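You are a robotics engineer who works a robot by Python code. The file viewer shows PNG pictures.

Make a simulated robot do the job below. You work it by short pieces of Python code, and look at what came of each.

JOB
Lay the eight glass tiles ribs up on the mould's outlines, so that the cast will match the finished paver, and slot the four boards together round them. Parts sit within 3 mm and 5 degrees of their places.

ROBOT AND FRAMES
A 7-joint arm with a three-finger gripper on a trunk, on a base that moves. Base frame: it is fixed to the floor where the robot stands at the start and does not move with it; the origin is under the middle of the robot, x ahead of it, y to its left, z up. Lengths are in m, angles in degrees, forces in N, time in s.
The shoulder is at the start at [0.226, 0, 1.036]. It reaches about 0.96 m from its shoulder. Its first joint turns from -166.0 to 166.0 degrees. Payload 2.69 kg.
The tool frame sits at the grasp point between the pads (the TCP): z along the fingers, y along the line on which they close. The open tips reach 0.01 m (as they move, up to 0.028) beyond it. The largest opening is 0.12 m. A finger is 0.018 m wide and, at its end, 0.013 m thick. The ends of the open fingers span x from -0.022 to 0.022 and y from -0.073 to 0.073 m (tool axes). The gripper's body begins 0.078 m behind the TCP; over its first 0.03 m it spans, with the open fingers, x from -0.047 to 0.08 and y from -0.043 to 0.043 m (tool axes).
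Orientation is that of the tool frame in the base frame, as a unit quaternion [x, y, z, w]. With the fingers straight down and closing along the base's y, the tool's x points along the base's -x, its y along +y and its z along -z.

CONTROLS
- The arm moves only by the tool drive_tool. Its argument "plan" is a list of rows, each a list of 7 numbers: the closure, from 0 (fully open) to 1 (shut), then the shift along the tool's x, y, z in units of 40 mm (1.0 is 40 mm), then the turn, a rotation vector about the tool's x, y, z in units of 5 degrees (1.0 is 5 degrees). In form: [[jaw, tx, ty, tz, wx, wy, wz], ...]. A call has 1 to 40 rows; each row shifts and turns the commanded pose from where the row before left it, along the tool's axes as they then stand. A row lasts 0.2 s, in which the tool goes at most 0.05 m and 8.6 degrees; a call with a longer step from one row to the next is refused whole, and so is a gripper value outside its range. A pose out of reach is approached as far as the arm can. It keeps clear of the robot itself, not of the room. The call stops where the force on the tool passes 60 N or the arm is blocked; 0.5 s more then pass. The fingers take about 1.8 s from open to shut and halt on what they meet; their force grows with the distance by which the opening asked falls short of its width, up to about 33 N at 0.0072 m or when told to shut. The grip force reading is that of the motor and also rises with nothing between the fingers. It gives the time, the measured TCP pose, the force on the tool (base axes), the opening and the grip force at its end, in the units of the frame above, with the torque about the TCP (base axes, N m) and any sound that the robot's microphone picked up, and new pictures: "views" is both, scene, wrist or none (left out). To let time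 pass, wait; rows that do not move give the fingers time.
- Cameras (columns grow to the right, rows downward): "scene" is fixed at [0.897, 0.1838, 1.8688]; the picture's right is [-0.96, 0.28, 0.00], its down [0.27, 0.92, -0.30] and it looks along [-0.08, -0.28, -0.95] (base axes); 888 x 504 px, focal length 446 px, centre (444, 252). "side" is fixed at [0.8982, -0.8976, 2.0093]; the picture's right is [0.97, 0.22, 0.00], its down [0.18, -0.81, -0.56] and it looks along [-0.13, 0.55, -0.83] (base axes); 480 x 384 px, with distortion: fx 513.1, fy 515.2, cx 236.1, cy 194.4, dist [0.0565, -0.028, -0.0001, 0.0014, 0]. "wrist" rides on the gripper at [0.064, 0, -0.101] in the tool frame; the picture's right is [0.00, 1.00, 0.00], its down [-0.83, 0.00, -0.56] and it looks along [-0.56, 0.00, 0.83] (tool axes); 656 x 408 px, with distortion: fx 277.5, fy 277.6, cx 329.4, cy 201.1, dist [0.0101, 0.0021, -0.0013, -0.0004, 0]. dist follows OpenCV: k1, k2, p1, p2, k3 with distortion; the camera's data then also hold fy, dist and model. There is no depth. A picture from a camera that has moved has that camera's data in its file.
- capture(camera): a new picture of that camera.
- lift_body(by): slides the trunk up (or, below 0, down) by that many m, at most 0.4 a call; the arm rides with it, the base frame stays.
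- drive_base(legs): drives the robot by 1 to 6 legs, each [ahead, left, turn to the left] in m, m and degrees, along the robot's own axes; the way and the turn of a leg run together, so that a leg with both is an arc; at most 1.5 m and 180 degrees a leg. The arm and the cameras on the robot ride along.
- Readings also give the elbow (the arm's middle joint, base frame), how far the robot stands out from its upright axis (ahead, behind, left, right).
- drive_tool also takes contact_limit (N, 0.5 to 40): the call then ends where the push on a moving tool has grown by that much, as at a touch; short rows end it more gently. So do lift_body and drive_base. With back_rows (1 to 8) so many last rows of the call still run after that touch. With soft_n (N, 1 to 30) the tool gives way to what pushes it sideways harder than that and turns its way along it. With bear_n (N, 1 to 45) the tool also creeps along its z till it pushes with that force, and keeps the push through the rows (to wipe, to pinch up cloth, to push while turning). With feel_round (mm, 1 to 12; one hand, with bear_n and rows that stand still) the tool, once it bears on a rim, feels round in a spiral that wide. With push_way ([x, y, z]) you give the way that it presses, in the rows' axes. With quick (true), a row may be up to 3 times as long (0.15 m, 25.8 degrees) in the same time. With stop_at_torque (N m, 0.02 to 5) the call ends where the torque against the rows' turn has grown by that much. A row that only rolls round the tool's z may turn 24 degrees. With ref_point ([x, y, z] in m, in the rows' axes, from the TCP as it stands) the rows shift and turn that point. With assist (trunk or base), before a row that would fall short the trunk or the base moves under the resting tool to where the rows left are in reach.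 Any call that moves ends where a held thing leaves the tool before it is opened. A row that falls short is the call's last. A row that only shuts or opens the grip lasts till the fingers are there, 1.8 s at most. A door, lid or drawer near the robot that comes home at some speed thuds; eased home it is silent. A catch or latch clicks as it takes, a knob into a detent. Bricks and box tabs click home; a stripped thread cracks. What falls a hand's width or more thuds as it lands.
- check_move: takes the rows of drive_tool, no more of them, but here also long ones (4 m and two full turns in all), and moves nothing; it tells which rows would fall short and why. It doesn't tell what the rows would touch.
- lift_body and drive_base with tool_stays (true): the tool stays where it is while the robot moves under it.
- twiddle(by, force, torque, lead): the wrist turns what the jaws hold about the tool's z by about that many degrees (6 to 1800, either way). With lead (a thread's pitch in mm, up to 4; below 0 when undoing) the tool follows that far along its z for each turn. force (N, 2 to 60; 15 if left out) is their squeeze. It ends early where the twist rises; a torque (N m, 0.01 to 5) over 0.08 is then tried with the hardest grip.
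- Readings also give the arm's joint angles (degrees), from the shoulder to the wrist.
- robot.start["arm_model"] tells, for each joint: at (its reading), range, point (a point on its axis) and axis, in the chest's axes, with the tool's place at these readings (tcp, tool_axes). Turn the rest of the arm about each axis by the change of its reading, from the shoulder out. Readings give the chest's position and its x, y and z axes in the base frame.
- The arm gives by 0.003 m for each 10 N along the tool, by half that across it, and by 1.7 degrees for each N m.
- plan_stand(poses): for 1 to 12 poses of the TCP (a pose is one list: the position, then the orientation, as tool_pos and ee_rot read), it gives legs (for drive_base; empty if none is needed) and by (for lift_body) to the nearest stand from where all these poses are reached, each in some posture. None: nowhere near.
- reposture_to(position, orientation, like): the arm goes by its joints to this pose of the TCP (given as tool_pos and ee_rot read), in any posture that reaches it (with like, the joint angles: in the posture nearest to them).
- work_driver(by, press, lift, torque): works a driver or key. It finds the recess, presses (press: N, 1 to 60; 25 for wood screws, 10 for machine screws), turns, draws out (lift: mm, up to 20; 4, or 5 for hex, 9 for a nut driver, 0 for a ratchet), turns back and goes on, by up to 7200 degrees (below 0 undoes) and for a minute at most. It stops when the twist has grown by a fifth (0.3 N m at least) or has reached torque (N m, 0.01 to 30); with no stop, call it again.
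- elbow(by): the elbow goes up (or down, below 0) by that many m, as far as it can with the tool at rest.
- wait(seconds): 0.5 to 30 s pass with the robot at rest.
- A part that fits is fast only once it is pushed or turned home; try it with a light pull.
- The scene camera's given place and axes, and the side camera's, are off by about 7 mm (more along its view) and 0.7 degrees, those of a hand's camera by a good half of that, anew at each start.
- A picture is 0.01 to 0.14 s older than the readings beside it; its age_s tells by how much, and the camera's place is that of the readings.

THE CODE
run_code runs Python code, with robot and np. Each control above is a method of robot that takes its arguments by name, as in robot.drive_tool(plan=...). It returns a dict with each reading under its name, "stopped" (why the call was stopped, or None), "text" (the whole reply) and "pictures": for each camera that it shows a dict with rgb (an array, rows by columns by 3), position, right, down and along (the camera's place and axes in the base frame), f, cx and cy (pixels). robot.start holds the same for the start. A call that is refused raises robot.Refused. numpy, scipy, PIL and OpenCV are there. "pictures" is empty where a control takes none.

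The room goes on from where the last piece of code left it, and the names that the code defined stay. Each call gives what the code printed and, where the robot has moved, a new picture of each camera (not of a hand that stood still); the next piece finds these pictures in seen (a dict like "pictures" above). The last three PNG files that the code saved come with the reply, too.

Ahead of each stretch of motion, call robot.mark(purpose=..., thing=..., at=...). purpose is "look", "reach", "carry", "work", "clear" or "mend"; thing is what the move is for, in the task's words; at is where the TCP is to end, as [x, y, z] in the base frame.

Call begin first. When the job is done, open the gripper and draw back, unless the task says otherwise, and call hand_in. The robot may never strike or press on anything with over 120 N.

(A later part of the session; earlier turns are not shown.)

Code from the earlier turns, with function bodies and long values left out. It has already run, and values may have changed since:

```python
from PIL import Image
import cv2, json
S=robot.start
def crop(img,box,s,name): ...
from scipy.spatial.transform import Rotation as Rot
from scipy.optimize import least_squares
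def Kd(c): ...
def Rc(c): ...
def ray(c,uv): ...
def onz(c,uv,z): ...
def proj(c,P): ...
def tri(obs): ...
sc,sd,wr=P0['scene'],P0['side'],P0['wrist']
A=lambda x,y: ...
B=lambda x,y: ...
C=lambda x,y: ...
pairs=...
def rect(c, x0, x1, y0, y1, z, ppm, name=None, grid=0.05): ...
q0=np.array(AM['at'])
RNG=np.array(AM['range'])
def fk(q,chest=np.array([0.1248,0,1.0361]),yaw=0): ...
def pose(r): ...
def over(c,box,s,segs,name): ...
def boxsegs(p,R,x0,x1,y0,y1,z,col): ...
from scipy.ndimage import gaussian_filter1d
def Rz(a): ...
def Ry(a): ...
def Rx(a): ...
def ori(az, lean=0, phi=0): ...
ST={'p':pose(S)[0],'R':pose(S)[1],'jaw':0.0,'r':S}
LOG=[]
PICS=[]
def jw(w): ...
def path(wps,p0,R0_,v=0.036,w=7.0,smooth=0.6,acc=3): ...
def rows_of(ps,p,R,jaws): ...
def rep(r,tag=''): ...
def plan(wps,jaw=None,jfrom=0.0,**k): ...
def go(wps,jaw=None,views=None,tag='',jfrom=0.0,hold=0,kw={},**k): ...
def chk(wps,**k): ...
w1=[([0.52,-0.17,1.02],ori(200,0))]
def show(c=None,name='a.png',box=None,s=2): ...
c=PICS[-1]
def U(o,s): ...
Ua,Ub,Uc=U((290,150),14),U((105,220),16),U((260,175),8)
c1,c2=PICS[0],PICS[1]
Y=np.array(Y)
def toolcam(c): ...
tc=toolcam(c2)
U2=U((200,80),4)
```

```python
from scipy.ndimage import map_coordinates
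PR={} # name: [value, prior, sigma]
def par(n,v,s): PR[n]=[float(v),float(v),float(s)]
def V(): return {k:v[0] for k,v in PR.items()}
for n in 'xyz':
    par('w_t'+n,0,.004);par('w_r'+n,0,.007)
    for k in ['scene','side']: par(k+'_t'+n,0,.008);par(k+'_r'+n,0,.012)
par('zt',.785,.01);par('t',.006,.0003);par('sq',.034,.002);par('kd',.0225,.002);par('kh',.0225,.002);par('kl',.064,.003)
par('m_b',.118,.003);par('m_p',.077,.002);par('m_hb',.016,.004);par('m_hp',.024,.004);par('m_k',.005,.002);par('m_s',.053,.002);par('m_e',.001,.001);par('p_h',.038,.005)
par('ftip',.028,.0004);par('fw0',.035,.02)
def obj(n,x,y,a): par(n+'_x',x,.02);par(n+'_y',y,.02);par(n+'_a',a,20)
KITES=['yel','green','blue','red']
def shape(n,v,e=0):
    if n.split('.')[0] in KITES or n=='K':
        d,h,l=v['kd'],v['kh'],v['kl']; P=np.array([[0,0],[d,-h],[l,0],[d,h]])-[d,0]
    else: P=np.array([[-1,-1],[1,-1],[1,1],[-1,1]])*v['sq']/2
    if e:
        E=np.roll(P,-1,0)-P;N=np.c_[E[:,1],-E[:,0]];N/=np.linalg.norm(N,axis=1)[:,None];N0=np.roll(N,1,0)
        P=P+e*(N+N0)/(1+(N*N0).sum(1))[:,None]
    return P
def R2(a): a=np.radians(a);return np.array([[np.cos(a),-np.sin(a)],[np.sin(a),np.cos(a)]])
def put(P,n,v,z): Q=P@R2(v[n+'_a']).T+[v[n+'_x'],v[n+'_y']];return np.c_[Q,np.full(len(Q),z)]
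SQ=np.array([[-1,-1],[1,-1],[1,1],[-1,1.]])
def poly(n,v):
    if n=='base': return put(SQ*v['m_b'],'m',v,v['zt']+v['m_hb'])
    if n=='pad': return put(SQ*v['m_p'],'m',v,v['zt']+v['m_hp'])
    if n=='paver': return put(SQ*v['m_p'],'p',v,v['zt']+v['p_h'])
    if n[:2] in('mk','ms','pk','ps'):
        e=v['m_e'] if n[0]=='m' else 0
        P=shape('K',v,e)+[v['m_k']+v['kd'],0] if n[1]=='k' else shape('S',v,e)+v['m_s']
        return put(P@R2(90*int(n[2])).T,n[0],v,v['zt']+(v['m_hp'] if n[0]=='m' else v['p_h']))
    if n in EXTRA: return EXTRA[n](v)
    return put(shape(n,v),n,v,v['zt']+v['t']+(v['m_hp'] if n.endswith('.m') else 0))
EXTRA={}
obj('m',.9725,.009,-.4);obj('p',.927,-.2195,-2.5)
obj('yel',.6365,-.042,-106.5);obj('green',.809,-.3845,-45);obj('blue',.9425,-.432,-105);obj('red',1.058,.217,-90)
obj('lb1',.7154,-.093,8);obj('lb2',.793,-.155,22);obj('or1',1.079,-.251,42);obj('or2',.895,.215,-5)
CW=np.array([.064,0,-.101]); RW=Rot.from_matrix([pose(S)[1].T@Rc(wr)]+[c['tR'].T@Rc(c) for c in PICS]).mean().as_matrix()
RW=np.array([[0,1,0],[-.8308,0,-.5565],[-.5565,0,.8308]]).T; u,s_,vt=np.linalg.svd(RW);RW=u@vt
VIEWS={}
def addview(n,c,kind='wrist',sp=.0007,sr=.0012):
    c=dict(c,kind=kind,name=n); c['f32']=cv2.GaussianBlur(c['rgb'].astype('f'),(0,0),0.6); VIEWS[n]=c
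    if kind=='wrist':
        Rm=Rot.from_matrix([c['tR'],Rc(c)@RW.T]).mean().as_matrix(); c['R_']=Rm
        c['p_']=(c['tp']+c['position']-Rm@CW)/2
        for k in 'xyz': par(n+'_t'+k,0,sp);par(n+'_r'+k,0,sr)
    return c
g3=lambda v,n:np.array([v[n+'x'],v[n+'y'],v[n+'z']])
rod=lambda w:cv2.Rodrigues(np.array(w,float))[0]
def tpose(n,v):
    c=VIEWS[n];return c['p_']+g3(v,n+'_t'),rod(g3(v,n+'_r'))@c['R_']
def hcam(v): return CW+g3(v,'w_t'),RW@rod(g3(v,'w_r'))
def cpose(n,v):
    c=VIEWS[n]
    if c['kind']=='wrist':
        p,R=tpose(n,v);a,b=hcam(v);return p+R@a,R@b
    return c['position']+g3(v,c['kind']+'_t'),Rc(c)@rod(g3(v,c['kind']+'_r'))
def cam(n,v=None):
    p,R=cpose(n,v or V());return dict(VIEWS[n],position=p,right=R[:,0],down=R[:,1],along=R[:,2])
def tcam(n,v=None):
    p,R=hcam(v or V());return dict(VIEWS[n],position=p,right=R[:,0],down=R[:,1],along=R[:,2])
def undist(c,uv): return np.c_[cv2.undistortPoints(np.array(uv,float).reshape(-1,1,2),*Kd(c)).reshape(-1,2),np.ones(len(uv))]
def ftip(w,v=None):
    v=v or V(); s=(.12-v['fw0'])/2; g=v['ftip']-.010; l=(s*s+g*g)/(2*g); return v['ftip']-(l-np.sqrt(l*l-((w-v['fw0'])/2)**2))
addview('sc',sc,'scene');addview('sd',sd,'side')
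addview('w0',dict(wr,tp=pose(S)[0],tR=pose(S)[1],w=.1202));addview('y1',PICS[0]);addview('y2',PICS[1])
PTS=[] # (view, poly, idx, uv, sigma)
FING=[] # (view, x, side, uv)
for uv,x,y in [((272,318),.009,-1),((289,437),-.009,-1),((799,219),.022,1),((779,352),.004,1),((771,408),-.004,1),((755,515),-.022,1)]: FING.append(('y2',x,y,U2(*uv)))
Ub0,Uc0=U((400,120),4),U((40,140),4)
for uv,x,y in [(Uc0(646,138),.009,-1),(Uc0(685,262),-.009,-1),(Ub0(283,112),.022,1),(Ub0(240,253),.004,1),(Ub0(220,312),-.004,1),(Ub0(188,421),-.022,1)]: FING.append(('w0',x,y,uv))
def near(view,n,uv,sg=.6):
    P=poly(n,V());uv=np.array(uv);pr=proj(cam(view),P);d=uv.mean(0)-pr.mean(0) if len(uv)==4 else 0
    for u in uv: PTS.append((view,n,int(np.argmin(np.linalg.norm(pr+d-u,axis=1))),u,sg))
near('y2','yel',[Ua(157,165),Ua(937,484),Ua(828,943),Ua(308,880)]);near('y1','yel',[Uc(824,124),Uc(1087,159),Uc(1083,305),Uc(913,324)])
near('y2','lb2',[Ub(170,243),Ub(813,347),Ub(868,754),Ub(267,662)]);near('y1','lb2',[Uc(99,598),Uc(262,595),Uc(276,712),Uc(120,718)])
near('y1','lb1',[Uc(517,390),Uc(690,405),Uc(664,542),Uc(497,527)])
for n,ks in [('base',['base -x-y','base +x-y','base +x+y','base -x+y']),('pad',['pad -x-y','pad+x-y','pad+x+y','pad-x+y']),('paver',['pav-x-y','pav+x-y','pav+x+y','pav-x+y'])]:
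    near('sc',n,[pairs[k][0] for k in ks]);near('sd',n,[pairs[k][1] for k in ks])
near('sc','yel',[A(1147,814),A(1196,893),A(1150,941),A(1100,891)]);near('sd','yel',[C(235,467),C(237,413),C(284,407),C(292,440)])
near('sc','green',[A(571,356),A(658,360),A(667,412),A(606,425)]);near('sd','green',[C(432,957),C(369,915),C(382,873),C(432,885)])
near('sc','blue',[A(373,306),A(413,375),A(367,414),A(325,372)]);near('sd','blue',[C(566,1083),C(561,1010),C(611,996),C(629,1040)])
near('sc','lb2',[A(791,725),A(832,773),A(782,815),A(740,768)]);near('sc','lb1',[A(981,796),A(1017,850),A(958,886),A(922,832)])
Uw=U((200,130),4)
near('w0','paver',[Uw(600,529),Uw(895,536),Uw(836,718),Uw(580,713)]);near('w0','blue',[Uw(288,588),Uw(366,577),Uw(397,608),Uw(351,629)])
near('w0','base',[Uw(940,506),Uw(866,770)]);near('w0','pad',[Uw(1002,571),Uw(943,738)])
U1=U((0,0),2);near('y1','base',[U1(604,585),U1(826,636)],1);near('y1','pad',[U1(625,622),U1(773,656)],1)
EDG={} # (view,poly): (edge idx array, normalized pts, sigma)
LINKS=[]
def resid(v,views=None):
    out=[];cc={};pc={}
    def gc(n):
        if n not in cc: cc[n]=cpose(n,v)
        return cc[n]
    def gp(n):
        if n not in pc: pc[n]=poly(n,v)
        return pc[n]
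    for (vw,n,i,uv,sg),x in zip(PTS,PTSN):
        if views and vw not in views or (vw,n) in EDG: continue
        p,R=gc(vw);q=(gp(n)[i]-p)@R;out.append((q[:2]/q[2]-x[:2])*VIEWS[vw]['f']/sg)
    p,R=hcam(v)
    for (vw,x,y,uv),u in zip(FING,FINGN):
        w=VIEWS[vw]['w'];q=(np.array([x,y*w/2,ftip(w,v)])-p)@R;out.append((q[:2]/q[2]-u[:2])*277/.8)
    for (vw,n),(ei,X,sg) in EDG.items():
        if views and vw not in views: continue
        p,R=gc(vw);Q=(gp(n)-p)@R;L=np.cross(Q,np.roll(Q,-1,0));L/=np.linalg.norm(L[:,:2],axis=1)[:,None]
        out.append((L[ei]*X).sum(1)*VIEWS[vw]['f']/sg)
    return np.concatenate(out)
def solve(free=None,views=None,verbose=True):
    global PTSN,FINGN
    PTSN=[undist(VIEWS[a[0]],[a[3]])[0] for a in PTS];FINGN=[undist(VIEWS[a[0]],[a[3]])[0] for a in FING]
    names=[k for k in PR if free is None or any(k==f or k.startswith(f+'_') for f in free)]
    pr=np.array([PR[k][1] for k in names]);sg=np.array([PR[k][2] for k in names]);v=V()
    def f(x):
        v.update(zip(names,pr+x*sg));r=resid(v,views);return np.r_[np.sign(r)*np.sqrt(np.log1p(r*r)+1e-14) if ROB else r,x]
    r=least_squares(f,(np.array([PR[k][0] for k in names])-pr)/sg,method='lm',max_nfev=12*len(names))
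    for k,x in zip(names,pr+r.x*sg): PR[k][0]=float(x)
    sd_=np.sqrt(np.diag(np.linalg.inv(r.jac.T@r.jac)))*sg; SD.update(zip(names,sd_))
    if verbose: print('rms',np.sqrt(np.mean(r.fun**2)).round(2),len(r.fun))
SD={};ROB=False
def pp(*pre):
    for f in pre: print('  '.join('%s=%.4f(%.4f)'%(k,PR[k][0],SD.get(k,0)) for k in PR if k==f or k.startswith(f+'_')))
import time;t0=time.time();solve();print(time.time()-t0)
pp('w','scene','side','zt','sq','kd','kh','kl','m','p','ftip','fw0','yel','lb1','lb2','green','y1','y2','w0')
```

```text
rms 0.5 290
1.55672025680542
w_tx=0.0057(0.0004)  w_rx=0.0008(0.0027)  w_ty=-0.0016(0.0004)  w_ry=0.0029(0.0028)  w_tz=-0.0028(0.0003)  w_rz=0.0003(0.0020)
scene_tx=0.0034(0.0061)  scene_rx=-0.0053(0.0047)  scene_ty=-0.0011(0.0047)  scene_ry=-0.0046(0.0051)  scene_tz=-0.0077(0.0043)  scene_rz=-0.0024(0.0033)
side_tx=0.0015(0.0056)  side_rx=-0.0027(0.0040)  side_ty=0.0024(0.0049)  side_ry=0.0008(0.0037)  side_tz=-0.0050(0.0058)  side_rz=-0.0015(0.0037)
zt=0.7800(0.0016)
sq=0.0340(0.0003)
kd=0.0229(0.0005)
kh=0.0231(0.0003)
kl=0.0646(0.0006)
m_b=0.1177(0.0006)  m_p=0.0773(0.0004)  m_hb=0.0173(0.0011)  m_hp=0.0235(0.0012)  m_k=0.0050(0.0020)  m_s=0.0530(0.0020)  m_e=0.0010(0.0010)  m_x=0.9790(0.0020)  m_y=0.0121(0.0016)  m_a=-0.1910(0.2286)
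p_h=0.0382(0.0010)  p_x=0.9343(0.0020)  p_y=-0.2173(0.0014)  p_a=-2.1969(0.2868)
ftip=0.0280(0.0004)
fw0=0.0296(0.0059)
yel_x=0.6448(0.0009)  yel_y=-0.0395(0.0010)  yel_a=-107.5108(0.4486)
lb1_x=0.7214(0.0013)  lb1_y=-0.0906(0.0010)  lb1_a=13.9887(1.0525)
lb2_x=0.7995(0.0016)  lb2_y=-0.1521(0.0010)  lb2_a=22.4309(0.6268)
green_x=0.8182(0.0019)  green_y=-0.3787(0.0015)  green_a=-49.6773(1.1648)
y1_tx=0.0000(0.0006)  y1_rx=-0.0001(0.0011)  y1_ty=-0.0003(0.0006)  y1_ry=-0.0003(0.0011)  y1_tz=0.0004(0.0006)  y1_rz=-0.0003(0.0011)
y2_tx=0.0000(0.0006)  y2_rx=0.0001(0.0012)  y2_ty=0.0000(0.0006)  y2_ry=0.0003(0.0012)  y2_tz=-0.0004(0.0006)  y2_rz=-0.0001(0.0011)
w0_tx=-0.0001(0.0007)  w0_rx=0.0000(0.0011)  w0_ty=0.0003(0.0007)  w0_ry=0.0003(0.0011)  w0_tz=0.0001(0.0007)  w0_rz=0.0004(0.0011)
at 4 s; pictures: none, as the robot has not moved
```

```python
def handmask(c):
    # hand pixels in a wrist picture: projected finger hulls and the body band
    m=np.zeros(c['rgb'].shape[:2],np.uint8)
    if c['kind']!='wrist': return m
    tc=tcam(c['name']);w=c['w'];zt=ftip(w)
    for x0,x1,s in [(-.0095,.0095,-1),(-.0225,-.0035,1),(.0035,.0225,1)]:
        for (ya,yb,za),(yc,yd,zb),ex in [((w/2,w/2+.0135,zt),(w/2,w/2+.016,zt-.040),0),((w/2+.001,w/2+.021,zt-.036),(w/2+.001,w/2+.021,zt-.056),.001),((w/2,w/2+.019,zt-.05),(.016,.040,-.075),0)]:
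            P=[[x,s*y,z] for x in(x0-ex,x1+ex) for y,z in[(ya,za),(yb,za),(yc,zb),(yd,zb)]]
            cv2.fillConvexPoly(m,cv2.convexHull(np.round(proj(tc,P)).astype(np.int32)),1)
    m[348:,150:560]=1;m[368:,40:]=1
    return cv2.dilate(m,np.ones((3,3),np.uint8))
def edges(vw,n,rng=2.5,only=None,sg=None,store=True,thr=None,mode=None):
    c=cam(vw);P=poly(n,V());img=VIEWS[vw]['f32']
    if 'mask' not in VIEWS[vw]: VIEWS[vw]['mask']=handmask(VIEWS[vw])
    M=VIEWS[vw]['mask'];H,W=M.shape
    if ((P-c['position'])@Rc(c))[:,2].min()<.03: return 0
    uv=proj(c,P);ctr=uv.mean(0);line=n[:2] in('mk','ms');EI=[];XY=[]
    ss=np.arange(-rng-1.5,rng+1.51,.25)
    for i in range(len(P)):
        if only is not None and i not in only: continue
        a,b=P[i],P[(i+1)%len(P)];L=np.linalg.norm(uv[i]-uv[(i+1)%len(P)])
        if L<5 or L>2000: continue
        m=int(np.clip(L/3,3,14));e=min(.3,max(.1,2.5/L));f=np.linspace(e,1-e,m)
        q=proj(c,a+np.outer(f,b-a));q2=proj(c,a+np.outer(f+.01,b-a));got=[]
        for u,u2 in zip(q,q2):
            t=(u2-u)/np.linalg.norm(u2-u);nn=np.array([t[1],-t[0]]);nn*=np.sign(nn@(u-ctr))
            G=u+ss[:,None,None]*nn+np.array([-1.,0,1])[None,:,None]*t
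            if G[...,0].min()<1 or G[...,1].min()<1 or G[...,0].max()>W-2 or G[...,1].max()>H-2: continue
            if M[np.round(G[2:-2,1,1]).astype(int),np.round(G[2:-2,1,0]).astype(int)].any(): continue
            pf=np.stack([map_coordinates(img[...,k],[G[...,1],G[...,0]],order=1).mean(1) for k in range(3)],1)
            if line:
                l=pf.mean(1);sc_=np.zeros(len(ss));sc_[6:-6]=np.minimum(l[:-12],l[12:])-l[6:-6];th=12
            else:
                d=np.zeros_like(pf);d[2:-2]=pf[:-4]-pf[4:]
                if mode=='abs': sc_=np.linalg.norm(d,axis=1)
                else:
                    ins=np.median(pf[:6],0);D=np.linalg.norm(pf-ins,axis=1);sc_=np.zeros(len(ss));sc_[2:-2]=D[4:]-D[:-4]
                th=14
            sc_=gaussian_filter1d(sc_,1.);k=6+int(np.argmax(sc_[6:-6]))
            if sc_[k]<(thr or th) or k in(6,len(ss)-7): continue
            dk=.5*(sc_[k-1]-sc_[k+1])/(sc_[k-1]-2*sc_[k]+sc_[k+1]-1e-9);got.append(u+(ss[k]+dk*.25)*nn)
        if len(got)>=2: EI+=[i]*len(got);XY+=got
    if len(XY)<4: EDG.pop((vw,n),None);return 0
    VIEWS[vw].setdefault('eu',{})[n]=np.array(XY);EDG[(vw,n)]=(np.array(EI),undist(c,XY),sg or .5);return len(XY)
def ov(vw,names,box=None,s=4,name='a.png',pts=True):
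    c=cam(vw);v=V()
    if box is None:
        uv=np.vstack([proj(c,poly(n,v)) for n in names]);H,W=c['rgb'].shape[:2]
        box=(max(0,int(uv[:,0].min()-15)),max(0,int(uv[:,1].min()-15)),min(W,int(uv[:,0].max()+15)),min(H,int(uv[:,1].max()+15)));s=int(np.clip(1100//max(box[2]-box[0],box[3]-box[1]),1,12))
    sg=[]
    for n in names:
        P=poly(n,v);P=np.r_[P,P[:1]]
        if ((P-c['position'])@Rc(c))[:,2].min()>.03: sg.append((np.vstack([np.linspace(P[i],P[i+1],5) for i in range(len(P)-1)]),(255,0,255)))
    im=over(c,box,s,sg,None)
    if pts:
      for n in names:
        if (vw,n) in EDG:
            for u in VIEWS[vw]['eu'][n]: cv2.circle(im,tuple(int(x) for x in (u+.5-box[:2])*s),2,(0,255,0),-1)
    Image.fromarray(im).save(name)
MO=['mk%d'%i for i in range(4)]+['ms%d'%i for i in range(4)];PO=['pk%d'%i for i in range(4)]+['ps%d'%i for i in range(4)]
TL=['yel','green','blue','red','lb1','lb2','or1','or2']
SEE={'sc':TL+MO+PO,'sd':['yel','green','blue','lb1','lb2','or1']+MO+PO,'w0':['blue','or1','ms2','ms3','mk3']+PO,'y1':['yel','lb1','lb2','blue','ms2','ms1','mk2','ps1','pk1'],'y2':['yel','lb2','ps1','pk1']}
ROB=True
for it,rng in enumerate([2.5,1.5]):
    for vw,L in SEE.items():
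        for n in L: edges(vw,n,rng if n[0]!='m' else min(rng,1.5))
    t0=time.time();solve();print(time.time()-t0)
pp('w','scene','side','zt','sq','kd','kh','kl','m','p','ftip','fw0',*TL)
ov('sc',SEE['sc'],name='a.png');ov('y1',SEE['y1'],name='b.png');ov('y2',SEE['y2'],name='c.png')
```

```text
rms 0.5 1280
16.20102596282959
rms 0.45 1300
37.58313202857971
w_tx=0.0056(0.0003)  w_rx=0.0012(0.0016)  w_ty=-0.0017(0.0003)  w_ry=0.0034(0.0018)  w_tz=-0.0027(0.0003)  w_rz=-0.0004(0.0020)
scene_tx=-0.0018(0.0044)  scene_rx=-0.0051(0.0035)  scene_ty=0.0005(0.0037)  scene_ry=-0.0090(0.0037)  scene_tz=-0.0078(0.0031)  scene_rz=-0.0054(0.0026)
side_tx=-0.0006(0.0044)  side_rx=-0.0047(0.0032)  side_ty=0.0040(0.0042)  side_ry=0.0015(0.0030)  side_tz=0.0000(0.0046)  side_rz=-0.0041(0.0028)
zt=0.7809(0.0012)
sq=0.0331(0.0001)
kd=0.0226(0.0003)
kh=0.0225(0.0001)
kl=0.0642(0.0004)
m_b=0.1179(0.0006)  m_p=0.0773(0.0004)  m_hb=0.0172(0.0011)  m_hp=0.0240(0.0005)  m_k=0.0056(0.0002)  m_s=0.0522(0.0002)  m_e=0.0004(0.0001)  m_x=0.9782(0.0016)  m_y=0.0128(0.0013)  m_a=-0.1011(0.1798)
p_h=0.0384(0.0004)  p_x=0.9340(0.0014)  p_y=-0.2167(0.0011)  p_a=-2.2506(0.1667)
ftip=0.0280(0.0004)
fw0=0.0304(0.0064)
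yel_x=0.6444(0.0007)  yel_y=-0.0402(0.0008)  yel_a=-107.4922(0.3165)
green_x=0.8192(0.0014)  green_y=-0.3779(0.0011)  green_a=-50.5759(1.3177)
blue_x=0.9507(0.0017)  blue_y=-0.4281(0.0014)  blue_a=-107.3041(1.0840)
red_x=1.0532(0.0022)  red_y=0.2146(0.0021)  red_a=-96.1056(3.7163)
lb1_x=0.7208(0.0009)  lb1_y=-0.0908(0.0008)  lb1_a=12.8906(1.1982)
lb2_x=0.7986(0.0011)  lb2_y=-0.1519(0.0008)  lb2_a=22.4847(0.5913)
or1_x=1.0869(0.0019)  or1_y=-0.2474(0.0015)  or1_a=43.0464(1.8476)
or2_x=0.8958(0.0197)  or2_y=0.2195(0.0038)  or2_a=-9.6417(2.9796)
at 4 s; pictures: a.png, b.png, c.png
```

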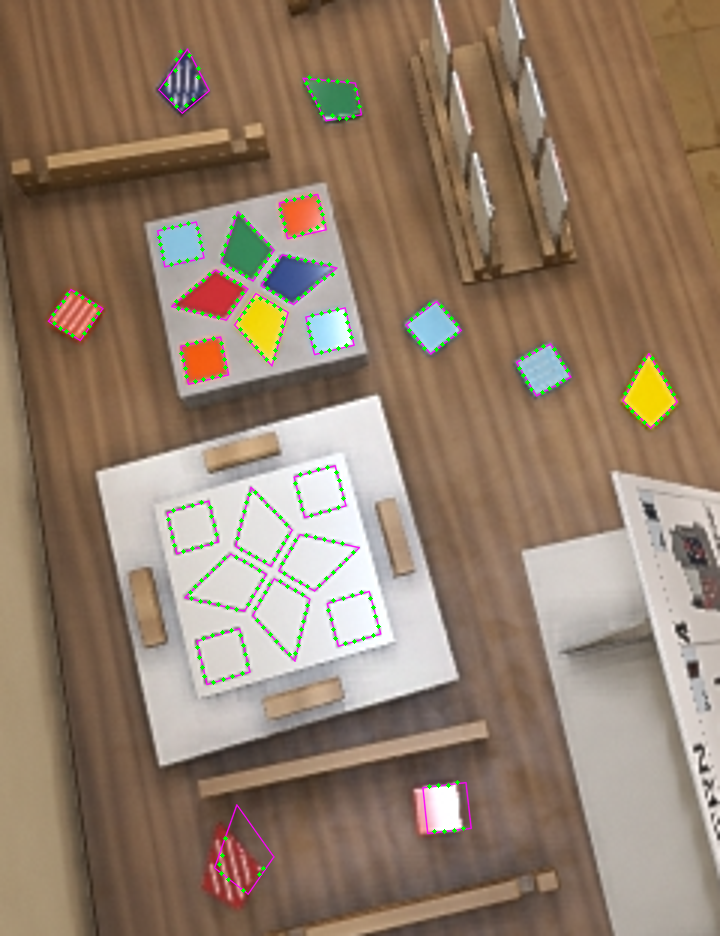

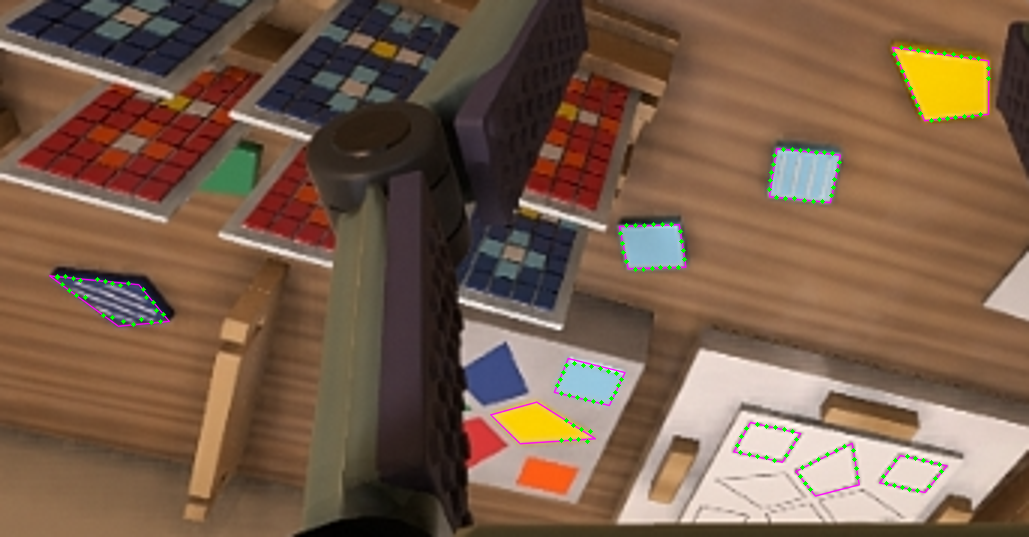

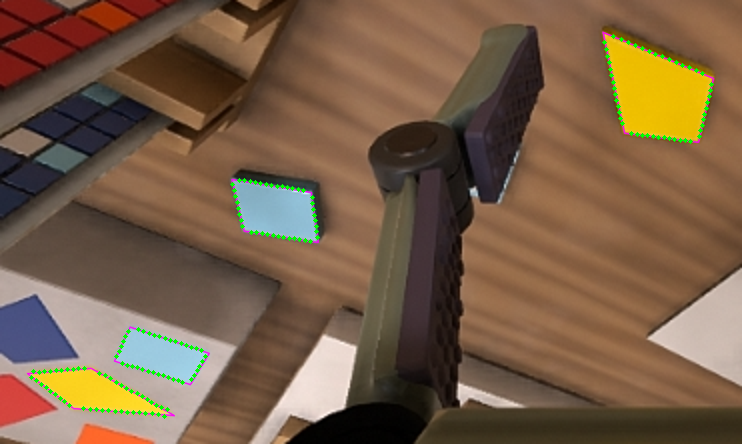

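```python
def solve(free=None,views=None,verbose=True,its=4):
    global PTSN,FINGN
    PTSN=[undist(VIEWS[a[0]],[a[3]])[0] for a in PTS];FINGN=[undist(VIEWS[a[0]],[a[3]])[0] for a in FING]
    names=[k for k in PR if free is None or any(k==f or k.startswith(f+'_') for f in free)]
    pr=np.array([PR[k][1] for k in names]);sg=np.array([PR[k][2] for k in names]);v=V()
    def f(x): v.update(zip(names,pr+x*sg));return resid(v,views)
    x=(np.array([PR[k][0] for k in names])-pr)/sg
    for it in range(max(1,its//2)):
        r0=f(x);J=np.array([(f(x+1e-4*e)-r0)/1e-4 for e in np.eye(len(x))]).T;r=r0
        for k in range(8):
            w=1/(1+(r/1.5)**2);Hs=J.T@(J*w[:,None])+np.eye(len(x));x=x-np.linalg.solve(Hs,J.T@(w*r)+x);r=f(x)
    for k,y in zip(names,pr+x*sg): PR[k][0]=float(y)
    SD.update(zip(names,np.sqrt(np.diag(np.linalg.inv(Hs)))*sg))
    if verbose: print('rms',np.sqrt(np.mean(r**2)).round(2),'med',np.median(abs(r)).round(2),len(r))
for n in['red','or2']: EDG.pop(('sc',n))
obj('red',1.065,.221,-88);obj('or2',.902,.218,-5)
near('sc','red',[B(334,796),B(401,873),B(363,942),B(302,905)]);near('sc','or2',[B(654,736),B(729,729),B(736,808),B(662,815)])
t0=time.time();solve();print(time.time()-t0);pp('red','or2','zt')
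SC,SDc,W0,Y1,Y2=[cam(n) for n in['sc','sd','w0','y1','y2']]
TP={}
for k in ['b1a','b1b','b2a','b2b','b3a','b3b','b4a','b4b','sign top','sign foot']:
    TP[k],e=tri([(SC,pairs[k][0]),(SDc,pairs[k][1])]);print(k,TP[k],e)
print('signbase',onz(SC,[(552,301),(610,489)],.783),onz(SDc,[C(234,312)],.783),'top',onz(SC,[(540,400),(562,500)],TP['sign top'][2]))
print('wall',onz(SC,[(284,50),(300,170),(320,320),(342,500)],0.78), onz(W0,[(200,319),(300,322),(480,329)],0.78))
print('edge',onz(SC,[(481,17),(520,150),(560,290),(620,490)],0.78))
print('rack',[tri([(SC,a),(W0,b)])[0] for a,b in[(A(790,214),Uw(379,457)),(A(909,190),Uw(379,330)),(A(887,577),Uw(878,477)),(A(1010,561),Uw(918,358))]],onz(SC,[A(838,697),A(1026,660),A(749,322)],.785))
crop(sd['rgb'],(290,30,430,170),7,'a.png');crop(sc['rgb'],(350,430,470,504),8,'b.png')
```

```text
rms 0.58 med 0.26 1218
2.4087305068969727
red_x=1.0643(0.0022)  red_y=0.2236(0.0019)  red_a=-90.8488(1.4427)
or2_x=0.9021(0.0018)  or2_y=0.2180(0.0017)  or2_a=-10.7110(1.6900)
zt=0.7809(0.0012)
b1a [ 0.6258 -0.5145  0.8256] [array([ 0.3, -0.1]), array([0.3, 0.1])]
b1b [ 0.8384 -0.4826  0.8256] [array([ 0.3, -0.1]), array([0.3, 0.1])]
b2a [ 0.8924 -0.3522  0.8225] [array([ 0.2, -0.1]), array([0.2, 0. ])]
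b2b [ 1.1048 -0.3752  0.8241] [array([ 0., -0.]), array([0., 0.])]
b3a [0.8518 0.1736 0.8221] [array([-0.1,  0. ]), array([-0.1, -0. ])]
b3b [1.0671 0.1559 0.8251] [array([-0.1,  0. ]), array([-0.1, -0. ])]
b4a [0.8326 0.2878 0.8226] [array([-0.,  0.]), array([-0., -0.])]
b4b [1.0466 0.2721 0.8261] [array([ 0., -0.]), array([0., 0.])]
sign top [0.7425 0.0506 1.047 ] [array([-0.7,  0.2]), array([-0.5, -0.2])]
sign foot [0.7829 0.0498 0.7819] [array([-0.2,  0.1]), array([-0.2, -0. ])]
signbase [[0.5932 0.0597 0.783 ]
 [0.6145 0.4828 0.783 ]] [[0.5928 0.0648 0.783 ]] top [[0.7467 0.2474 1.047 ]
 [0.7644 0.4031 1.047 ]]
wall [[ 1.092  -0.8637  0.78  ]
 [ 1.1195 -0.464   0.78  ]
 [ 1.1478 -0.0528  0.78  ]
 [ 1.1793  0.344   0.78  ]] [[ 1.1117 -0.6813  0.78  ]
 [ 1.1265 -0.4127  0.78  ]
 [ 1.1586  0.0902  0.78  ]]
edge [[ 0.4995 -0.815   0.78  ]
 [ 0.5329 -0.3556  0.78  ]
 [ 0.564   0.039   0.78  ]
 [ 0.5936  0.4914  0.78  ]]
rack [array([ 0.7279, -0.3901,  0.9017]), array([ 0.6675, -0.3868,  0.9001]), array([ 0.7377, -0.1921,  0.903 ]), array([ 0.6802, -0.1861,  0.8993])] [[ 0.7625 -0.1832  0.785 ]
 [ 0.6639 -0.1756  0.785 ]
 [ 0.7474 -0.4029  0.785 ]]
at 4 s; pictures: a.png, b.png
```

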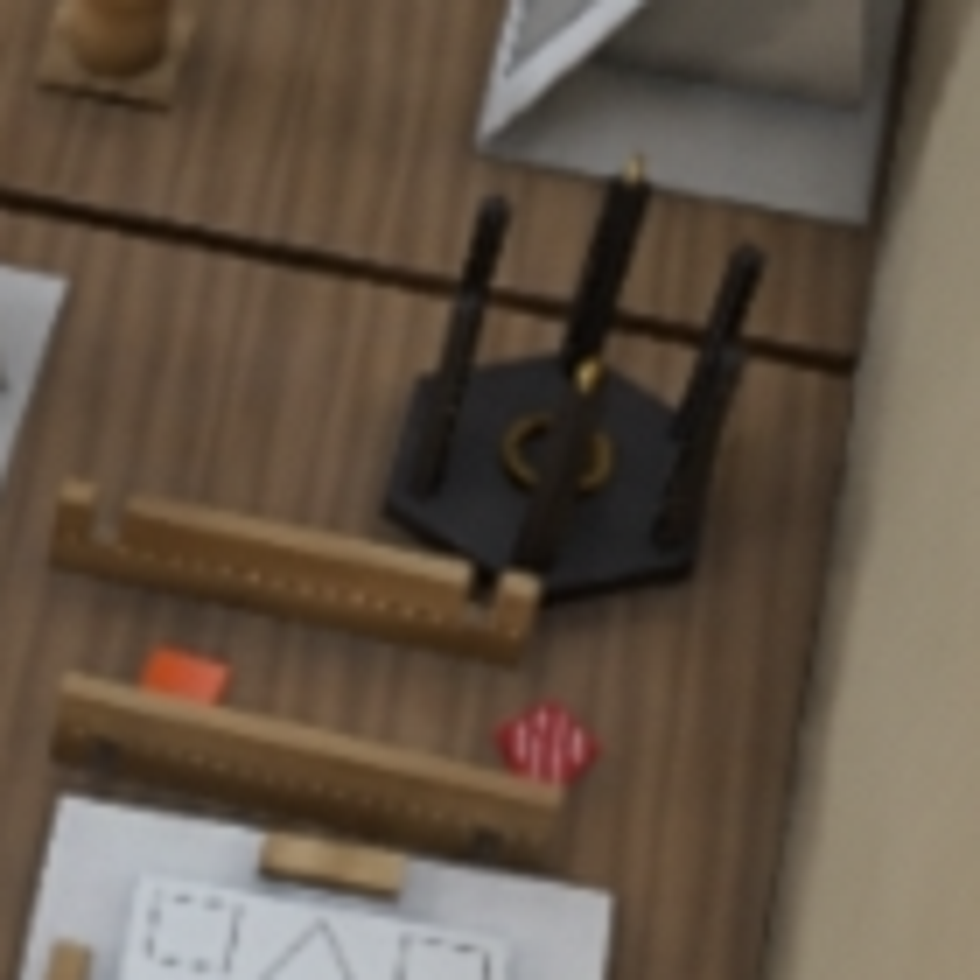

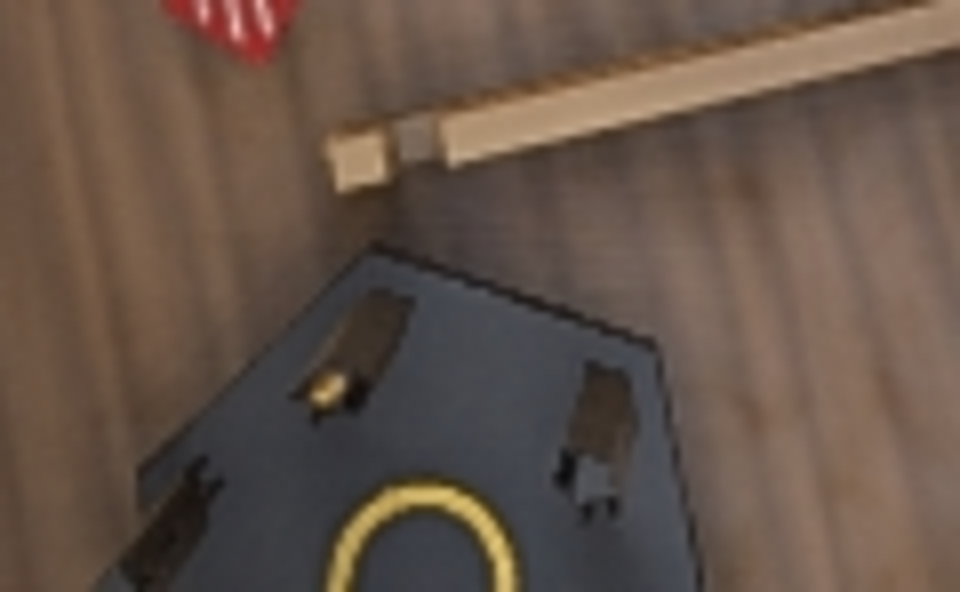

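```python
print(tri([(SC,(350+327/8-.5,430+390/8-.5)),(SDc,(290+588/7-.5,30+365/7-.5))]),tri([(SC,(350+592/8-.5,430+485/8-.5)),(SDc,(290+472/7-.5,30+300/7-.5))]))
ZT=.7805
def ori(az,lean=0,phi=0): return Rz(az)@np.diag([1.,-1,-1])@Rx(-phi)@Ry(-lean)
def quadpts(a,b,c,d,h=.008):
    a,b,c,d=map(np.array,(a,b,c,d));n=int(max(np.linalg.norm(b-a),np.linalg.norm(c-d))/h)+2;m=int(max(np.linalg.norm(d-a),np.linalg.norm(c-b))/h)+2
    s,t=[x.reshape(-1,1) for x in np.meshgrid(np.linspace(0,1,n),np.linspace(0,1,m))];return (1-t)*((1-s)*a+s*b)+t*((1-s)*d+s*c)
def prism(P,z0,z1,h=.006):
    P=np.array(P)[:,:2];o=[quadpts(*[np.r_[p,z1] for p in P],h)]
    for i in range(4): a,b=P[i],P[(i+1)%4];o.append(quadpts(np.r_[a,z0],np.r_[b,z0],np.r_[b,z1],np.r_[a,z1],h))
    return np.vstack(o)
def bar(a,b,w):
    a,b=np.array(a)[:2],np.array(b)[:2];d=(b-a)/np.linalg.norm(b-a);n=np.array([-d[1],d[0]])*w/2;return [a+n,b+n,b-n,a-n]
OB={'sign':np.vstack([quadpts((.593,.06,ZT),(.62,.49,ZT),(.772,.48,1.047),(.7425,.0506,1.047)),quadpts((.60,.145,ZT),(.775,.133,ZT),(.735,.136,1.02),(.735,.136,1.02)),quadpts((.62,.39,ZT),(.795,.385,ZT),(.755,.385,1.02),(.755,.385,1.02))]),
'rack':np.vstack([prism([(.664,-.176),(.7625,-.183),(.7474,-.403),(.649,-.396)],ZT,.805),prism(bar((.7279,-.391),(.739,-.19),.008),.80,.903),prism(bar((.6675,-.388),(.681,-.185),.008),.80,.903)]),
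'paver':prism(poly('paver',V()),ZT,ZT+.0384),'mould':np.vstack([prism(poly('base',V()),ZT,ZT+.017),prism(poly('pad',V()),ZT+.017,ZT+.024)]),
'lantern':np.vstack([np.linspace((1.052+.064*np.cos(a),.385+.064*np.sin(a),ZT),(1.052+.064*np.cos(a),.385+.064*np.sin(a),.93),20) for a in np.radians(np.arange(-80,280,15))]),
'wall':quadpts((1.092,-.8637,ZT),(1.1793,.344,ZT),(1.1793,.344,1.25),(1.092,-.8637,1.25),.012)}
for i in '1234': OB['b'+i]=prism(bar(TP['b%sa'%i],TP['b%sb'%i],.014),ZT,ZT+.044)
def hand_boxes(w):
    z=ftip(w);B_=[]
    for x0,x1,s in [(-.009,.009,-1),(-.022,.022,1)]:
        for lo,hi in [((x0,w/2,z-.04),(x1,w/2+.014,z)),((x0-.001,w/2,z-.058),(x1+.001,w/2+.022,z-.034)),((x0,min(w/2,.018),-.08),(x1,max(w/2+.018,.04),z-.05))]:
            lo,hi=np.array(lo),np.array(hi);a=lo*[1,s,1];b=hi*[1,s,1];B_.append((np.minimum(a,b),np.maximum(a,b)))
    return B_+[(np.array(a),np.array(b)) for a,b in[((-.03,-.043,-.125),(.03,.043,-.078)),((-.05,-.025,-.125),(0,.025,-.078)),((.03,-.02,-.13),(.085,.02,-.085))]]
def segd(P,a,b):
    d=b-a;t=np.clip((P-a)@d/(d@d+1e-12),0,1);return np.linalg.norm(P-a-t[:,None]*d,axis=1).min()
def clear(p,R,w,q=None,chest=None,yaw=0,skip=(),table=True):
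    res={};hb=hand_boxes(w);caps=[(p+R@[0,0,-.15],p+R@[0,0,-.235],.04),(p+R@[0,0,-.235],p+R@[0,0,-.2351],.058)];arm=[]
    if q is not None:
        _,_,pts,_=fk(q,chest,yaw);arm=[(pts[1],pts[3],.055),(pts[3],pts[3]+1e-4,.07),(pts[3],pts[5],.048)]
    for k,P in OB.items():
        if k in skip: continue
        d=9;P2=P[np.linalg.norm(P-p,axis=1)<.4]
        if len(P2):
            Q=(P2-p)@R;d=min(min(np.linalg.norm(np.maximum(0,np.maximum(lo-Q,Q-hi)),axis=1).min() for lo,hi in hb),min(segd(P2,a,b)-r for a,b,r in caps))
        res[k]=d
        if arm: res['arm-'+k]=min(segd(P,a,b)-r for a,b,r in arm)
    if table:
        low=lambda bs:min((p+R@np.array([x,y,z]))[2] for lo,hi in bs for x in(lo[0],hi[0]) for y in(lo[1],hi[1]) for z in(lo[2],hi[2]))-ZT
        res['tab-body']=low(hb[6:])
    return res
def jac(q,chest,yaw):
    p,R,pts,axs=fk(q,chest,yaw);return p,R,np.r_[np.cross(axs,p-pts).T,axs.T]
def ikstep(q,p,R,chest,yaw=0,n=25):
    q=np.array(q,float)
    for i in range(n):
        p0,R0_,J=jac(q,chest,yaw);e=np.r_[p-p0,Rot.from_matrix(R@R0_.T).as_rotvec()]
        if np.linalg.norm(e)<2e-5: break
        W_=np.clip(np.minimum(q-RNG[:,0],RNG[:,1]-q)/15,.02,1)
        dq=(W_[:,None]*J.T)@np.linalg.solve((J*W_)@J.T+1e-5*np.eye(6),e);dq*=min(1,.25/abs(dq).max());q=np.clip(q+np.degrees(dq),RNG[:,0],RNG[:,1])
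    return q,np.linalg.norm(e)
def sim(wps,w=.05,q=None,p=None,R=None,chest=None,yaw=None,skip=(),lim=.03,out=True,**k):
    r=ST['r'];q=np.array(r['joint angles']) if q is None else q;chest=np.array(r['chest position']) if chest is None else np.array(chest);yaw=r['robot x, y, heading'][2] if yaw is None else yaw
    ps=path(wps,ST['p'] if p is None else p,ST['R'] if R is None else R,**k);m={};em=0
    for i,(p,R) in enumerate(ps):
        q,e=ikstep(q,p,R,chest,yaw);em=max(em,e)
        for a,b in clear(p,R,w,q,chest,yaw,skip).items():
            if b<m.get(a,(9,))[0]: m[a]=(round(float(b),3),i)
    if out: print('n',len(ps),'err %.4f'%em,'q',q.round(0),'elb',fk(q,chest,yaw)[2][3].round(3),{a:b for a,b in m.items() if b[0]<lim})
    return q,p,R
ch0=np.array([.125,0,1.036])
sim(w1,q=q0,p=pose(S)[0],R=pose(S)[1]);sim([([0.603,-0.073,0.875],ori(216,0))],q=LOG[0][4],p=LOG[0][5],R=LOG[0][6]);print(LOG[0][4],LOG[1][4])
def lean_grasp(n,edge,sd=.006,lean=45,phi=11,gap=.0004):
    # double fingers lie along edge (index) of the tile; the trailing end is toward the camera
    P=poly(n,V())[:,:2];a,b=P[edge],P[(edge+1)%4];e=(b-a)/np.linalg.norm(b-a);nn=np.array([e[1],-e[0]])
    az=np.degrees(np.arctan2(e[1],e[0]));R=ori(az,lean,phi)
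    apex=b-e*sd;s1=apex-e*.013*np.cos(np.radians(lean))
    c,d=P[(edge+2)%4],P[(edge+3)%4];w=np.linalg.solve(np.c_[nn,d-c],s1-c)[0]
    z=ftip(w);hi=np.r_[apex,ZT+gap]-nn@np.eye(2,3)*.0055*np.tan(np.radians(phi))
    p=hi-R@[.022,w/2,z]
    print('az %.1f width %.4f'%(az,w),'single corner h',((p+R@[.009,-w/2,z])[2]-ZT).round(4),'outer',((p+R@[.009,-w/2-.013,z])[2]-ZT).round(4))
    return p,R,az,w
pg,Rg,az,wg=lean_grasp('yel',0);print(pg)
q,p,R=sim([(pg+[0,0,.012],Rg)])
pf=np.array([.80,-.035,ZT+.034])
q,p,R=sim([(pg+[.03,0,.05],ori(az+15,25,5)),([.72,-.06,.89],ori(270,0)),([.78,-.05,.86],ori(340,-40)),(pf,ori(360,-72))],q=q,p=p,R=R)
```

```text
(array([1.0452, 0.3122, 0.9206]), [array([ 0.2, -0.1]), array([0.1, 0. ])]) (array([0.9923, 0.3509, 0.9116]), [array([-0.6,  0.2]), array([-0.4, -0. ])])
n 8 err 0.0000 q [-34. 103.  59. 123.  61. 107.  63.] elb [0.531 0.17  1.133] {}
n 8 err 0.0000 q [-52.  94.  80. 126.  81.  96.  69.] elb [0.475 0.262 1.067] {}
[-36.7 107.   61.7 123.6  59.6 102.5  65.4] [-52.8  97.9  82.  126.1  78.8  91.7  70.2]
az -152.3 width 0.0368 single corner h 0.0024 outer -0.0001
[ 0.6366 -0.0555  0.812 ]
n 9 err 0.0000 q [-34. 109. 108. 138. 118. 101.  52.] elb [0.531 0.164 1.145] {}
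n 31 err 0.2359 q [ -24.  124.  147.  128.  164.   71. -153.] elb [0.522 0.112 1.213] {'sign': (0.026, 19), 'tab-body': (0.011, 30)}
at 4 s; pictures: none, as the robot has not moved
```

```python
rs=np.random.RandomState(0)
def allik(p,R,chest=ch0,yaw=0,n=60,w=.04,pr=True):
    out=[]
    for i in range(n):
        q,e=ikstep(RNG[:,0]+rs.rand(7)*(RNG[:,1]-RNG[:,0]),p,R,chest,yaw,80)
        if e<1e-4 and q[1]>0: out.append(q)
    out.sort(key=lambda q:(q[5]>0,q[2]));last=None
    for q in out:
        if pr and (last is None or abs(q-last).max()>22):
            c=clear(p,R,w,q,chest,yaw);k=min(c,key=lambda k:c[k] if k!='tab-body' else 9);print('  ',q.round(0),'elb',fk(q,chest,yaw)[2][3].round(2),k,round(c[k],3));last=q
    return out
for az_ in[-30,0,20]:
    print(az_);allik(pf,ori(az_,-72))
print('green');pg2,Rg2,az2,wg2=lean_grasp('green',0);allik(pg2,Rg2)
for e in range(4): lean_grasp('green',e)
for e in range(4):
    a=lean_grasp('lb2',e);print({k:round(x,3) for k,x in clear(a[0],a[1],.044).items() if x<.04})
for e in range(4):
    a=lean_grasp('or2',e);print({k:round(x,3) for k,x in clear(a[0],a[1],.044).items() if x<.04})
for e in range(4):
    a=lean_grasp('green',e);print({k:round(x,3) for k,x in clear(a[0],a[1],.048).items() if x<.04})
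for e in range(4):
    a=lean_grasp('yel',e);print({k:round(x,3) for k,x in clear(a[0],a[1],.048).items() if x<.04})
```

```text
-30
   [  19.  122. -147.  121.   35.  -82.  -27.] elb [ 0.53 -0.09  1.2 ] sign -0.036
   [  54.   69. -103.  121.   -6.  -99.  -87.] elb [ 0.45 -0.25  0.9 ] sign -0.036
   [   1.    9.  -13.  121.  -42.  -71. -145.] elb [0.31 0.01 0.69] sign -0.036
   [ -22.    9.   11.  121.  -43.  -68. -148.] elb [0.31 0.03 0.69] sign -0.036
   [ -73.   21.   71.  121.  -46.  -56. -162.] elb [0.3  0.12 0.7 ] sign -0.036
   [-80.  48.  92. 121. -43. -37. 172.] elb [0.31 0.25 0.79] sign -0.036
   [-74.  79. 108. 121.  -7. -22. 110.] elb [0.36 0.33 0.96] sign -0.036
   [-68.  92. 116. 121.  20. -23.  73.] elb [0.39 0.32 1.04] sign -0.036
   [-59. 107. 127. 121.  39. -32.  40.] elb [0.43 0.29 1.12] sign -0.036
   [  43.   98. -120.  121. -164.   96.  124.] elb [ 0.51 -0.22  1.07] sign -0.036
   [ 38.  14. -54. 121. 141.  76.  41.] elb [ 0.33 -0.04  0.69] sign -0.036
   [-64.  15.  58. 121. 135.  61.  24.] elb [0.3  0.09 0.69] sign -0.036
   [-75.  74. 105. 121. 163.  23. -55.] elb [0.34 0.32 0.93] sign -0.036
   [ -69.   90.  114.  121. -164.   23. -101.] elb [0.38 0.33 1.02] sign -0.036
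0
   [  38.  123. -147.  127.   -8.  -65.  -28.] elb [ 0.49 -0.18  1.21] mould 0.035
   [  64.   96. -119.  127.   -7.  -60.  -70.] elb [ 0.41 -0.31  1.05] mould 0.035
   [  76.   67. -105.  127.   -4.  -57. -106.] elb [ 0.34 -0.31  0.89] mould 0.035
   [  80.   47.  -97.  127.   -0.  -56. -130.] elb [ 0.3  -0.25  0.79] mould 0.035
   [  76.   12.  -76.  127.    5.  -58. -172.] elb [ 0.28 -0.07  0.69] mould 0.035
   [-30.   4.  37. 127.   7. -59. 172.] elb [0.28 0.01 0.68] mould 0.035
   [-53.   7.  61. 127.   7. -60. 168.] elb [0.29 0.03 0.68] mould 0.035
   [-70.  37.  94. 127.   8. -64. 133.] elb [0.33 0.19 0.75] mould 0.035
   [-67.  58. 101. 127.   7. -67. 111.] elb [0.38 0.26 0.84] mould 0.035
   [-56.  90. 116. 127.   4. -70.  75.] elb [0.45 0.28 1.02] mould 0.035
   [-30. 121. 143. 127.  -2. -71.  33.] elb [0.52 0.14 1.2 ] mould 0.035
20
   [  48.  122. -147.  122.  -41.  -49.  -19.] elb [ 0.45 -0.22  1.2 ] mould 0.025
   [  81.   75. -107.  122.    8.  -27. -115.] elb [ 0.31 -0.34  0.94] mould 0.025
   [  87.   42.  -90.  122.   38.  -42. -172.] elb [ 0.27 -0.24  0.77] mould 0.025
   [ 85.  27. -80. 122.  41. -51. 172.] elb [ 0.27 -0.16  0.72] mould 0.025
   [ -9.   8.  28. 122.  37. -70. 147.] elb [ 0.31 -0.    0.68] mould 0.025
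   [-52.  55.  97. 122.  16. -93. 103.] elb [0.43 0.21 0.82] mould 0.025
   [-14. 122. 147. 122. -31. -81.  27.] elb [0.54 0.06 1.2 ] mould 0.025
   [  49.  122. -146.  122.  140.   49.  160.] elb [ 0.45 -0.23  1.2 ] mould 0.025
   [  75.   91. -115.  122.  164.   28.  103.] elb [ 0.35 -0.34  1.03] mould 0.025
   [  83.   70. -104.  122. -164.   28.   53.] elb [ 0.3  -0.33  0.9 ] mould 0.025
   [  87.   47.  -93.  122. -144.   38.   15.] elb [ 0.27 -0.26  0.79] mould 0.025
   [  77.   17.  -67.  122. -139.   58.  -18.] elb [ 0.28 -0.11  0.7 ] mould 0.025
   [  53.    9.  -39.  122. -141.   64.  -25.] elb [ 0.29 -0.06  0.69] mould 0.025
   [  24.    8.   -7.  122. -141.   67.  -29.] elb [ 0.3  -0.03  0.68] mould 0.025
   [ -52.   54.   97.  122. -164.   93.  -77.] elb [0.43 0.21 0.82] mould 0.025
   [ -35.  102.  123.  122.  164.   93. -127.] elb [0.53 0.18 1.09] mould 0.025
green
az -95.5 width 0.0368 single corner h 0.0024 outer -0.0001
az -95.5 width 0.0368 single corner h 0.0024 outer -0.0001
az -22.2 width 0.0427 single corner h 0.0013 outer -0.0012
az 100.9 width 0.0377 single corner h 0.0022 outer -0.0003
az 174.2 width 0.0363 single corner h 0.0025 outer 0.0
az 22.5 width 0.0331 single corner h 0.0031 outer 0.0006
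{'rack': np.float64(0.026), 'paver': np.float64(0.003), 'mould': np.float64(0.011), 'tab-body': np.float64(0.028)}
az 112.5 width 0.0331 single corner h 0.0031 outer 0.0006
{'sign': np.float64(-0.004), 'rack': np.float64(0.007), 'paver': np.float64(0.026), 'tab-body': np.float64(0.028)}
az -157.5 width 0.0331 single corner h 0.0031 outer 0.0006
{'rack': np.float64(-0.02), 'paver': np.float64(0.034), 'tab-body': np.float64(0.028)}
az -67.5 width 0.0331 single corner h 0.0031 outer 0.0006
{'rack': np.float64(0.011), 'paver': np.float64(0.0), 'mould': np.float64(0.036), 'tab-body': np.float64(0.028)}
az -10.7 width 0.0331 single corner h 0.0031 outer 0.0006
{'wall': np.float64(0.025), 'b3': np.float64(0.0), 'b4': np.float64(0.006), 'tab-body': np.float64(0.028)}
az 79.3 width 0.0331 single corner h 0.0031 outer 0.0006
{'b3': np.float64(0.018), 'b4': np.float64(0.003), 'tab-body': np.float64(0.028)}
az 169.3 width 0.0331 single corner h 0.0031 outer 0.0006
{'sign': np.float64(-0.054), 'b3': np.float64(0.0), 'b4': np.float64(0.016), 'tab-body': np.float64(0.028)}
az -100.7 width 0.0331 single corner h 0.0031 outer 0.0006
{'mould': np.float64(0.005), 'b3': np.float64(0.0), 'b4': np.float64(0.034), 'tab-body': np.float64(0.028)}
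az -95.5 width 0.0368 single corner h 0.0024 outer -0.0001
{'rack': np.float64(0.032), 'b1': np.float64(0.005), 'b2': np.float64(0.029), 'tab-body': np.float64(0.028)}
az -22.2 width 0.0427 single corner h 0.0013 outer -0.0012
{'b2': np.float64(0.0), 'tab-body': np.float64(0.027)}
az 100.9 width 0.0377 single corner h 0.0022 outer -0.0003
{'rack': np.float64(-0.005), 'paver': np.float64(0.034), 'b2': np.float64(0.037), 'tab-body': np.float64(0.028)}
az 174.2 width 0.0363 single corner h 0.0025 outer 0.0
{'rack': np.float64(-0.012), 'tab-body': np.float64(0.028)}
az -152.3 width 0.0368 single corner h 0.0024 outer -0.0001
{'tab-body': np.float64(0.028)}
az -79.1 width 0.0427 single corner h 0.0013 outer -0.0012
{'rack': np.float64(-0.017), 'tab-body': np.float64(0.027)}
az 44.1 width 0.0377 single corner h 0.0022 outer -0.0003
{'sign': np.float64(-0.032), 'tab-body': np.float64(0.028)}
az 117.4 width 0.0363 single corner h 0.0025 outer 0.0
{'sign': np.float64(0.009), 'tab-body': np.float64(0.028)}
at 4 s; pictures: none, as the robot has not moved
```

```python
tg={'mould':(.978,.012,.833),'far+':(1.03,.065,.833),'red':(1.064,.217,.809),'or2':(.902,.218,.809),'b3':(.96,.165,.83),'b4':(.94,.28,.83),'or1':(1.03,-.247,.809),'blue':(.95,-.43,.809),'lb1':(.721,-.09,.809),'b1':(.73,-.5,.83)}
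def swivel_set(Wp,ch,yaw=0):
    # elbow postures for a wrist point: scan joint 3
    out=[];Sh=ch+Rz(yaw)@[.1,0,0]
    for q3 in list(range(-145,-55,10))+list(range(65,150,10)):
        d=Wp-Sh;az=-(np.degrees(np.arctan2(d[1],d[0]))-yaw)
        f=lambda x:fk([x[0],x[1],q3,x[2],0,0,0],ch,yaw)[2][5]-Wp
        r=least_squares(f,[az-np.sign(q3)*30,95,70],bounds=([-164,0,8],[164,124,147]))
        if r.cost<1e-8:
            pts=fk([r.x[0],r.x[1],q3,r.x[2],0,0,0],ch,yaw)[2]
            out.append((q3,round(min(segd(OB['sign'],a,b)-rr for a,b,rr in[(pts[1],pts[3],.055),(pts[3],pts[3]+1e-4,.07),(pts[3],pts[5],.048)])*100)))
    return out
for sh in[(.44,-.08),(.50,-.16)]:
    print(sh)
    for k,t in tg.items():
        print('  ',k,round(np.hypot(t[0]-sh[0],t[1]-sh[1]),2),swivel_set(np.array(t)+[0,0,.2354],np.array([sh[0]-.1,sh[1],1.036])))
```

```text
(0.44, -0.08)
   mould 0.55 [(-115, 15), (-105, 16), (-95, 16), (-85, 16), (-75, 16), (-65, 15), (65, -7), (75, -5), (85, -4), (95, -1), (105, 3), (115, 6)]
   far+ 0.61 [(-135, 14), (-125, 15), (-115, 15), (-105, 15), (-95, 15), (-85, 15), (-75, 15), (-65, 14), (65, -7), (75, -5), (85, -4), (95, -2), (105, 2), (115, 4), (125, 7), (135, 8)]
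   red 0.69 [(-145, 3), (-135, 3), (-125, 2), (-115, 2), (-105, 2), (-95, 3), (-85, 3), (-75, 3), (-65, 3), (65, -6), (75, -5), (85, -5), (95, -4), (105, -3), (115, -1), (125, 0), (135, 1), (145, 2)]
   or2 0.55 [(-125, 7), (-115, 6), (-105, 6), (-95, 6), (-85, 6), (-75, 6), (-65, 7), (65, -5), (75, -5), (85, -4), (95, -4), (105, -2), (115, 0), (125, 2)]
   b3 0.57 [(-125, 10), (-115, 10), (-105, 10), (-95, 9), (-85, 9), (-75, 9), (-65, 9), (65, -5), (75, -5), (85, -5), (95, -2), (105, 1), (115, 3), (125, 5)]
   b4 0.62 [(-135, 8), (-125, 7), (-115, 6), (-105, 6), (-95, 5), (-85, 5), (-75, 5), (-65, 4), (65, -4), (75, -4), (85, -4), (95, -2), (105, 0), (115, 1), (125, 3), (135, 4)]
   or1 0.61 [(-145, 23), (-135, 23), (-125, 23), (-115, 23), (-105, 23), (-95, 23), (-85, 23), (-75, 23), (-65, 22), (65, 2), (75, 0), (85, -1), (95, -1), (105, 1), (115, 4), (125, 8), (135, 11), (145, 13)]
   blue 0.62 [(-145, 24), (-135, 24), (-125, 24), (-115, 24), (-105, 24), (-95, 24), (-85, 24), (-75, 24), (-65, 24), (65, 11), (75, 10), (85, 9), (95, 9), (105, 10), (115, 12), (125, 15), (135, 17), (145, 19)]
   lb1 0.28 [(-95, 9), (-85, 9), (-75, 9), (-65, 9), (65, -6), (75, -4), (85, 0), (95, 4)]
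   b1 0.51 [(-115, 24), (-105, 24), (-95, 24), (-85, 24), (-75, 24), (-65, 24), (65, 14), (75, 13), (85, 13), (95, 13), (105, 16), (115, 19)]
(0.5, -0.16)
   mould 0.51 [(-115, 18), (-105, 18), (-95, 18), (-85, 18), (-75, 18), (-65, 18), (65, -7), (75, -5), (85, -5), (95, 0), (105, 4), (115, 7)]
   far+ 0.58 [(-125, 18), (-115, 19), (-105, 19), (-95, 19), (-85, 19), (-75, 19), (-65, 19), (65, -6), (75, -5), (85, -4), (95, -1), (105, 3), (115, 6), (125, 8)]
   red 0.68 [(-145, 8), (-135, 8), (-125, 8), (-115, 9), (-105, 9), (-95, 9), (-85, 9), (-75, 9), (-65, 9), (65, -6), (75, -6), (85, -5), (95, -4), (105, -3), (115, -1), (125, 0), (135, 2), (145, 3)]
   or2 0.55 [(-125, 9), (-115, 9), (-105, 9), (-95, 9), (-85, 9), (-75, 9), (-65, 9), (65, -4), (75, -5), (85, -5), (95, -4), (105, -2), (115, 0), (125, 2)]
   b3 0.56 [(-125, 13), (-115, 13), (-105, 13), (-95, 13), (-85, 13), (-75, 13), (-65, 13), (65, -5), (75, -4), (85, -5), (95, -2), (105, 1), (115, 4), (125, 6)]
   b4 0.62 [(-145, 9), (-135, 10), (-125, 10), (-115, 9), (-105, 9), (-95, 9), (-85, 9), (-75, 9), (-65, 8), (65, -5), (75, -5), (85, -4), (95, -2), (105, 0), (115, 1), (125, 3), (135, 4), (145, 5)]
   or1 0.54 [(-125, 24), (-115, 24), (-105, 24), (-95, 24), (-85, 24), (-75, 24), (-65, 24), (65, 5), (75, 2), (85, 0), (95, 0), (105, 4), (115, 8), (125, 12)]
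   blue 0.52 [(-115, 24), (-105, 24), (-95, 24), (-85, 24), (-75, 24), (-65, 24), (65, 13), (75, 12), (85, 10), (95, 10), (105, 12), (115, 15)]
   lb1 0.23 []
   b1 0.41 [(-105, 24), (-95, 24), (-85, 24), (-75, 24), (-65, 24), (65, 19), (75, 17), (85, 16), (95, 17), (105, 20)]
at 4 s; pictures: none, as the robot has not moved
```

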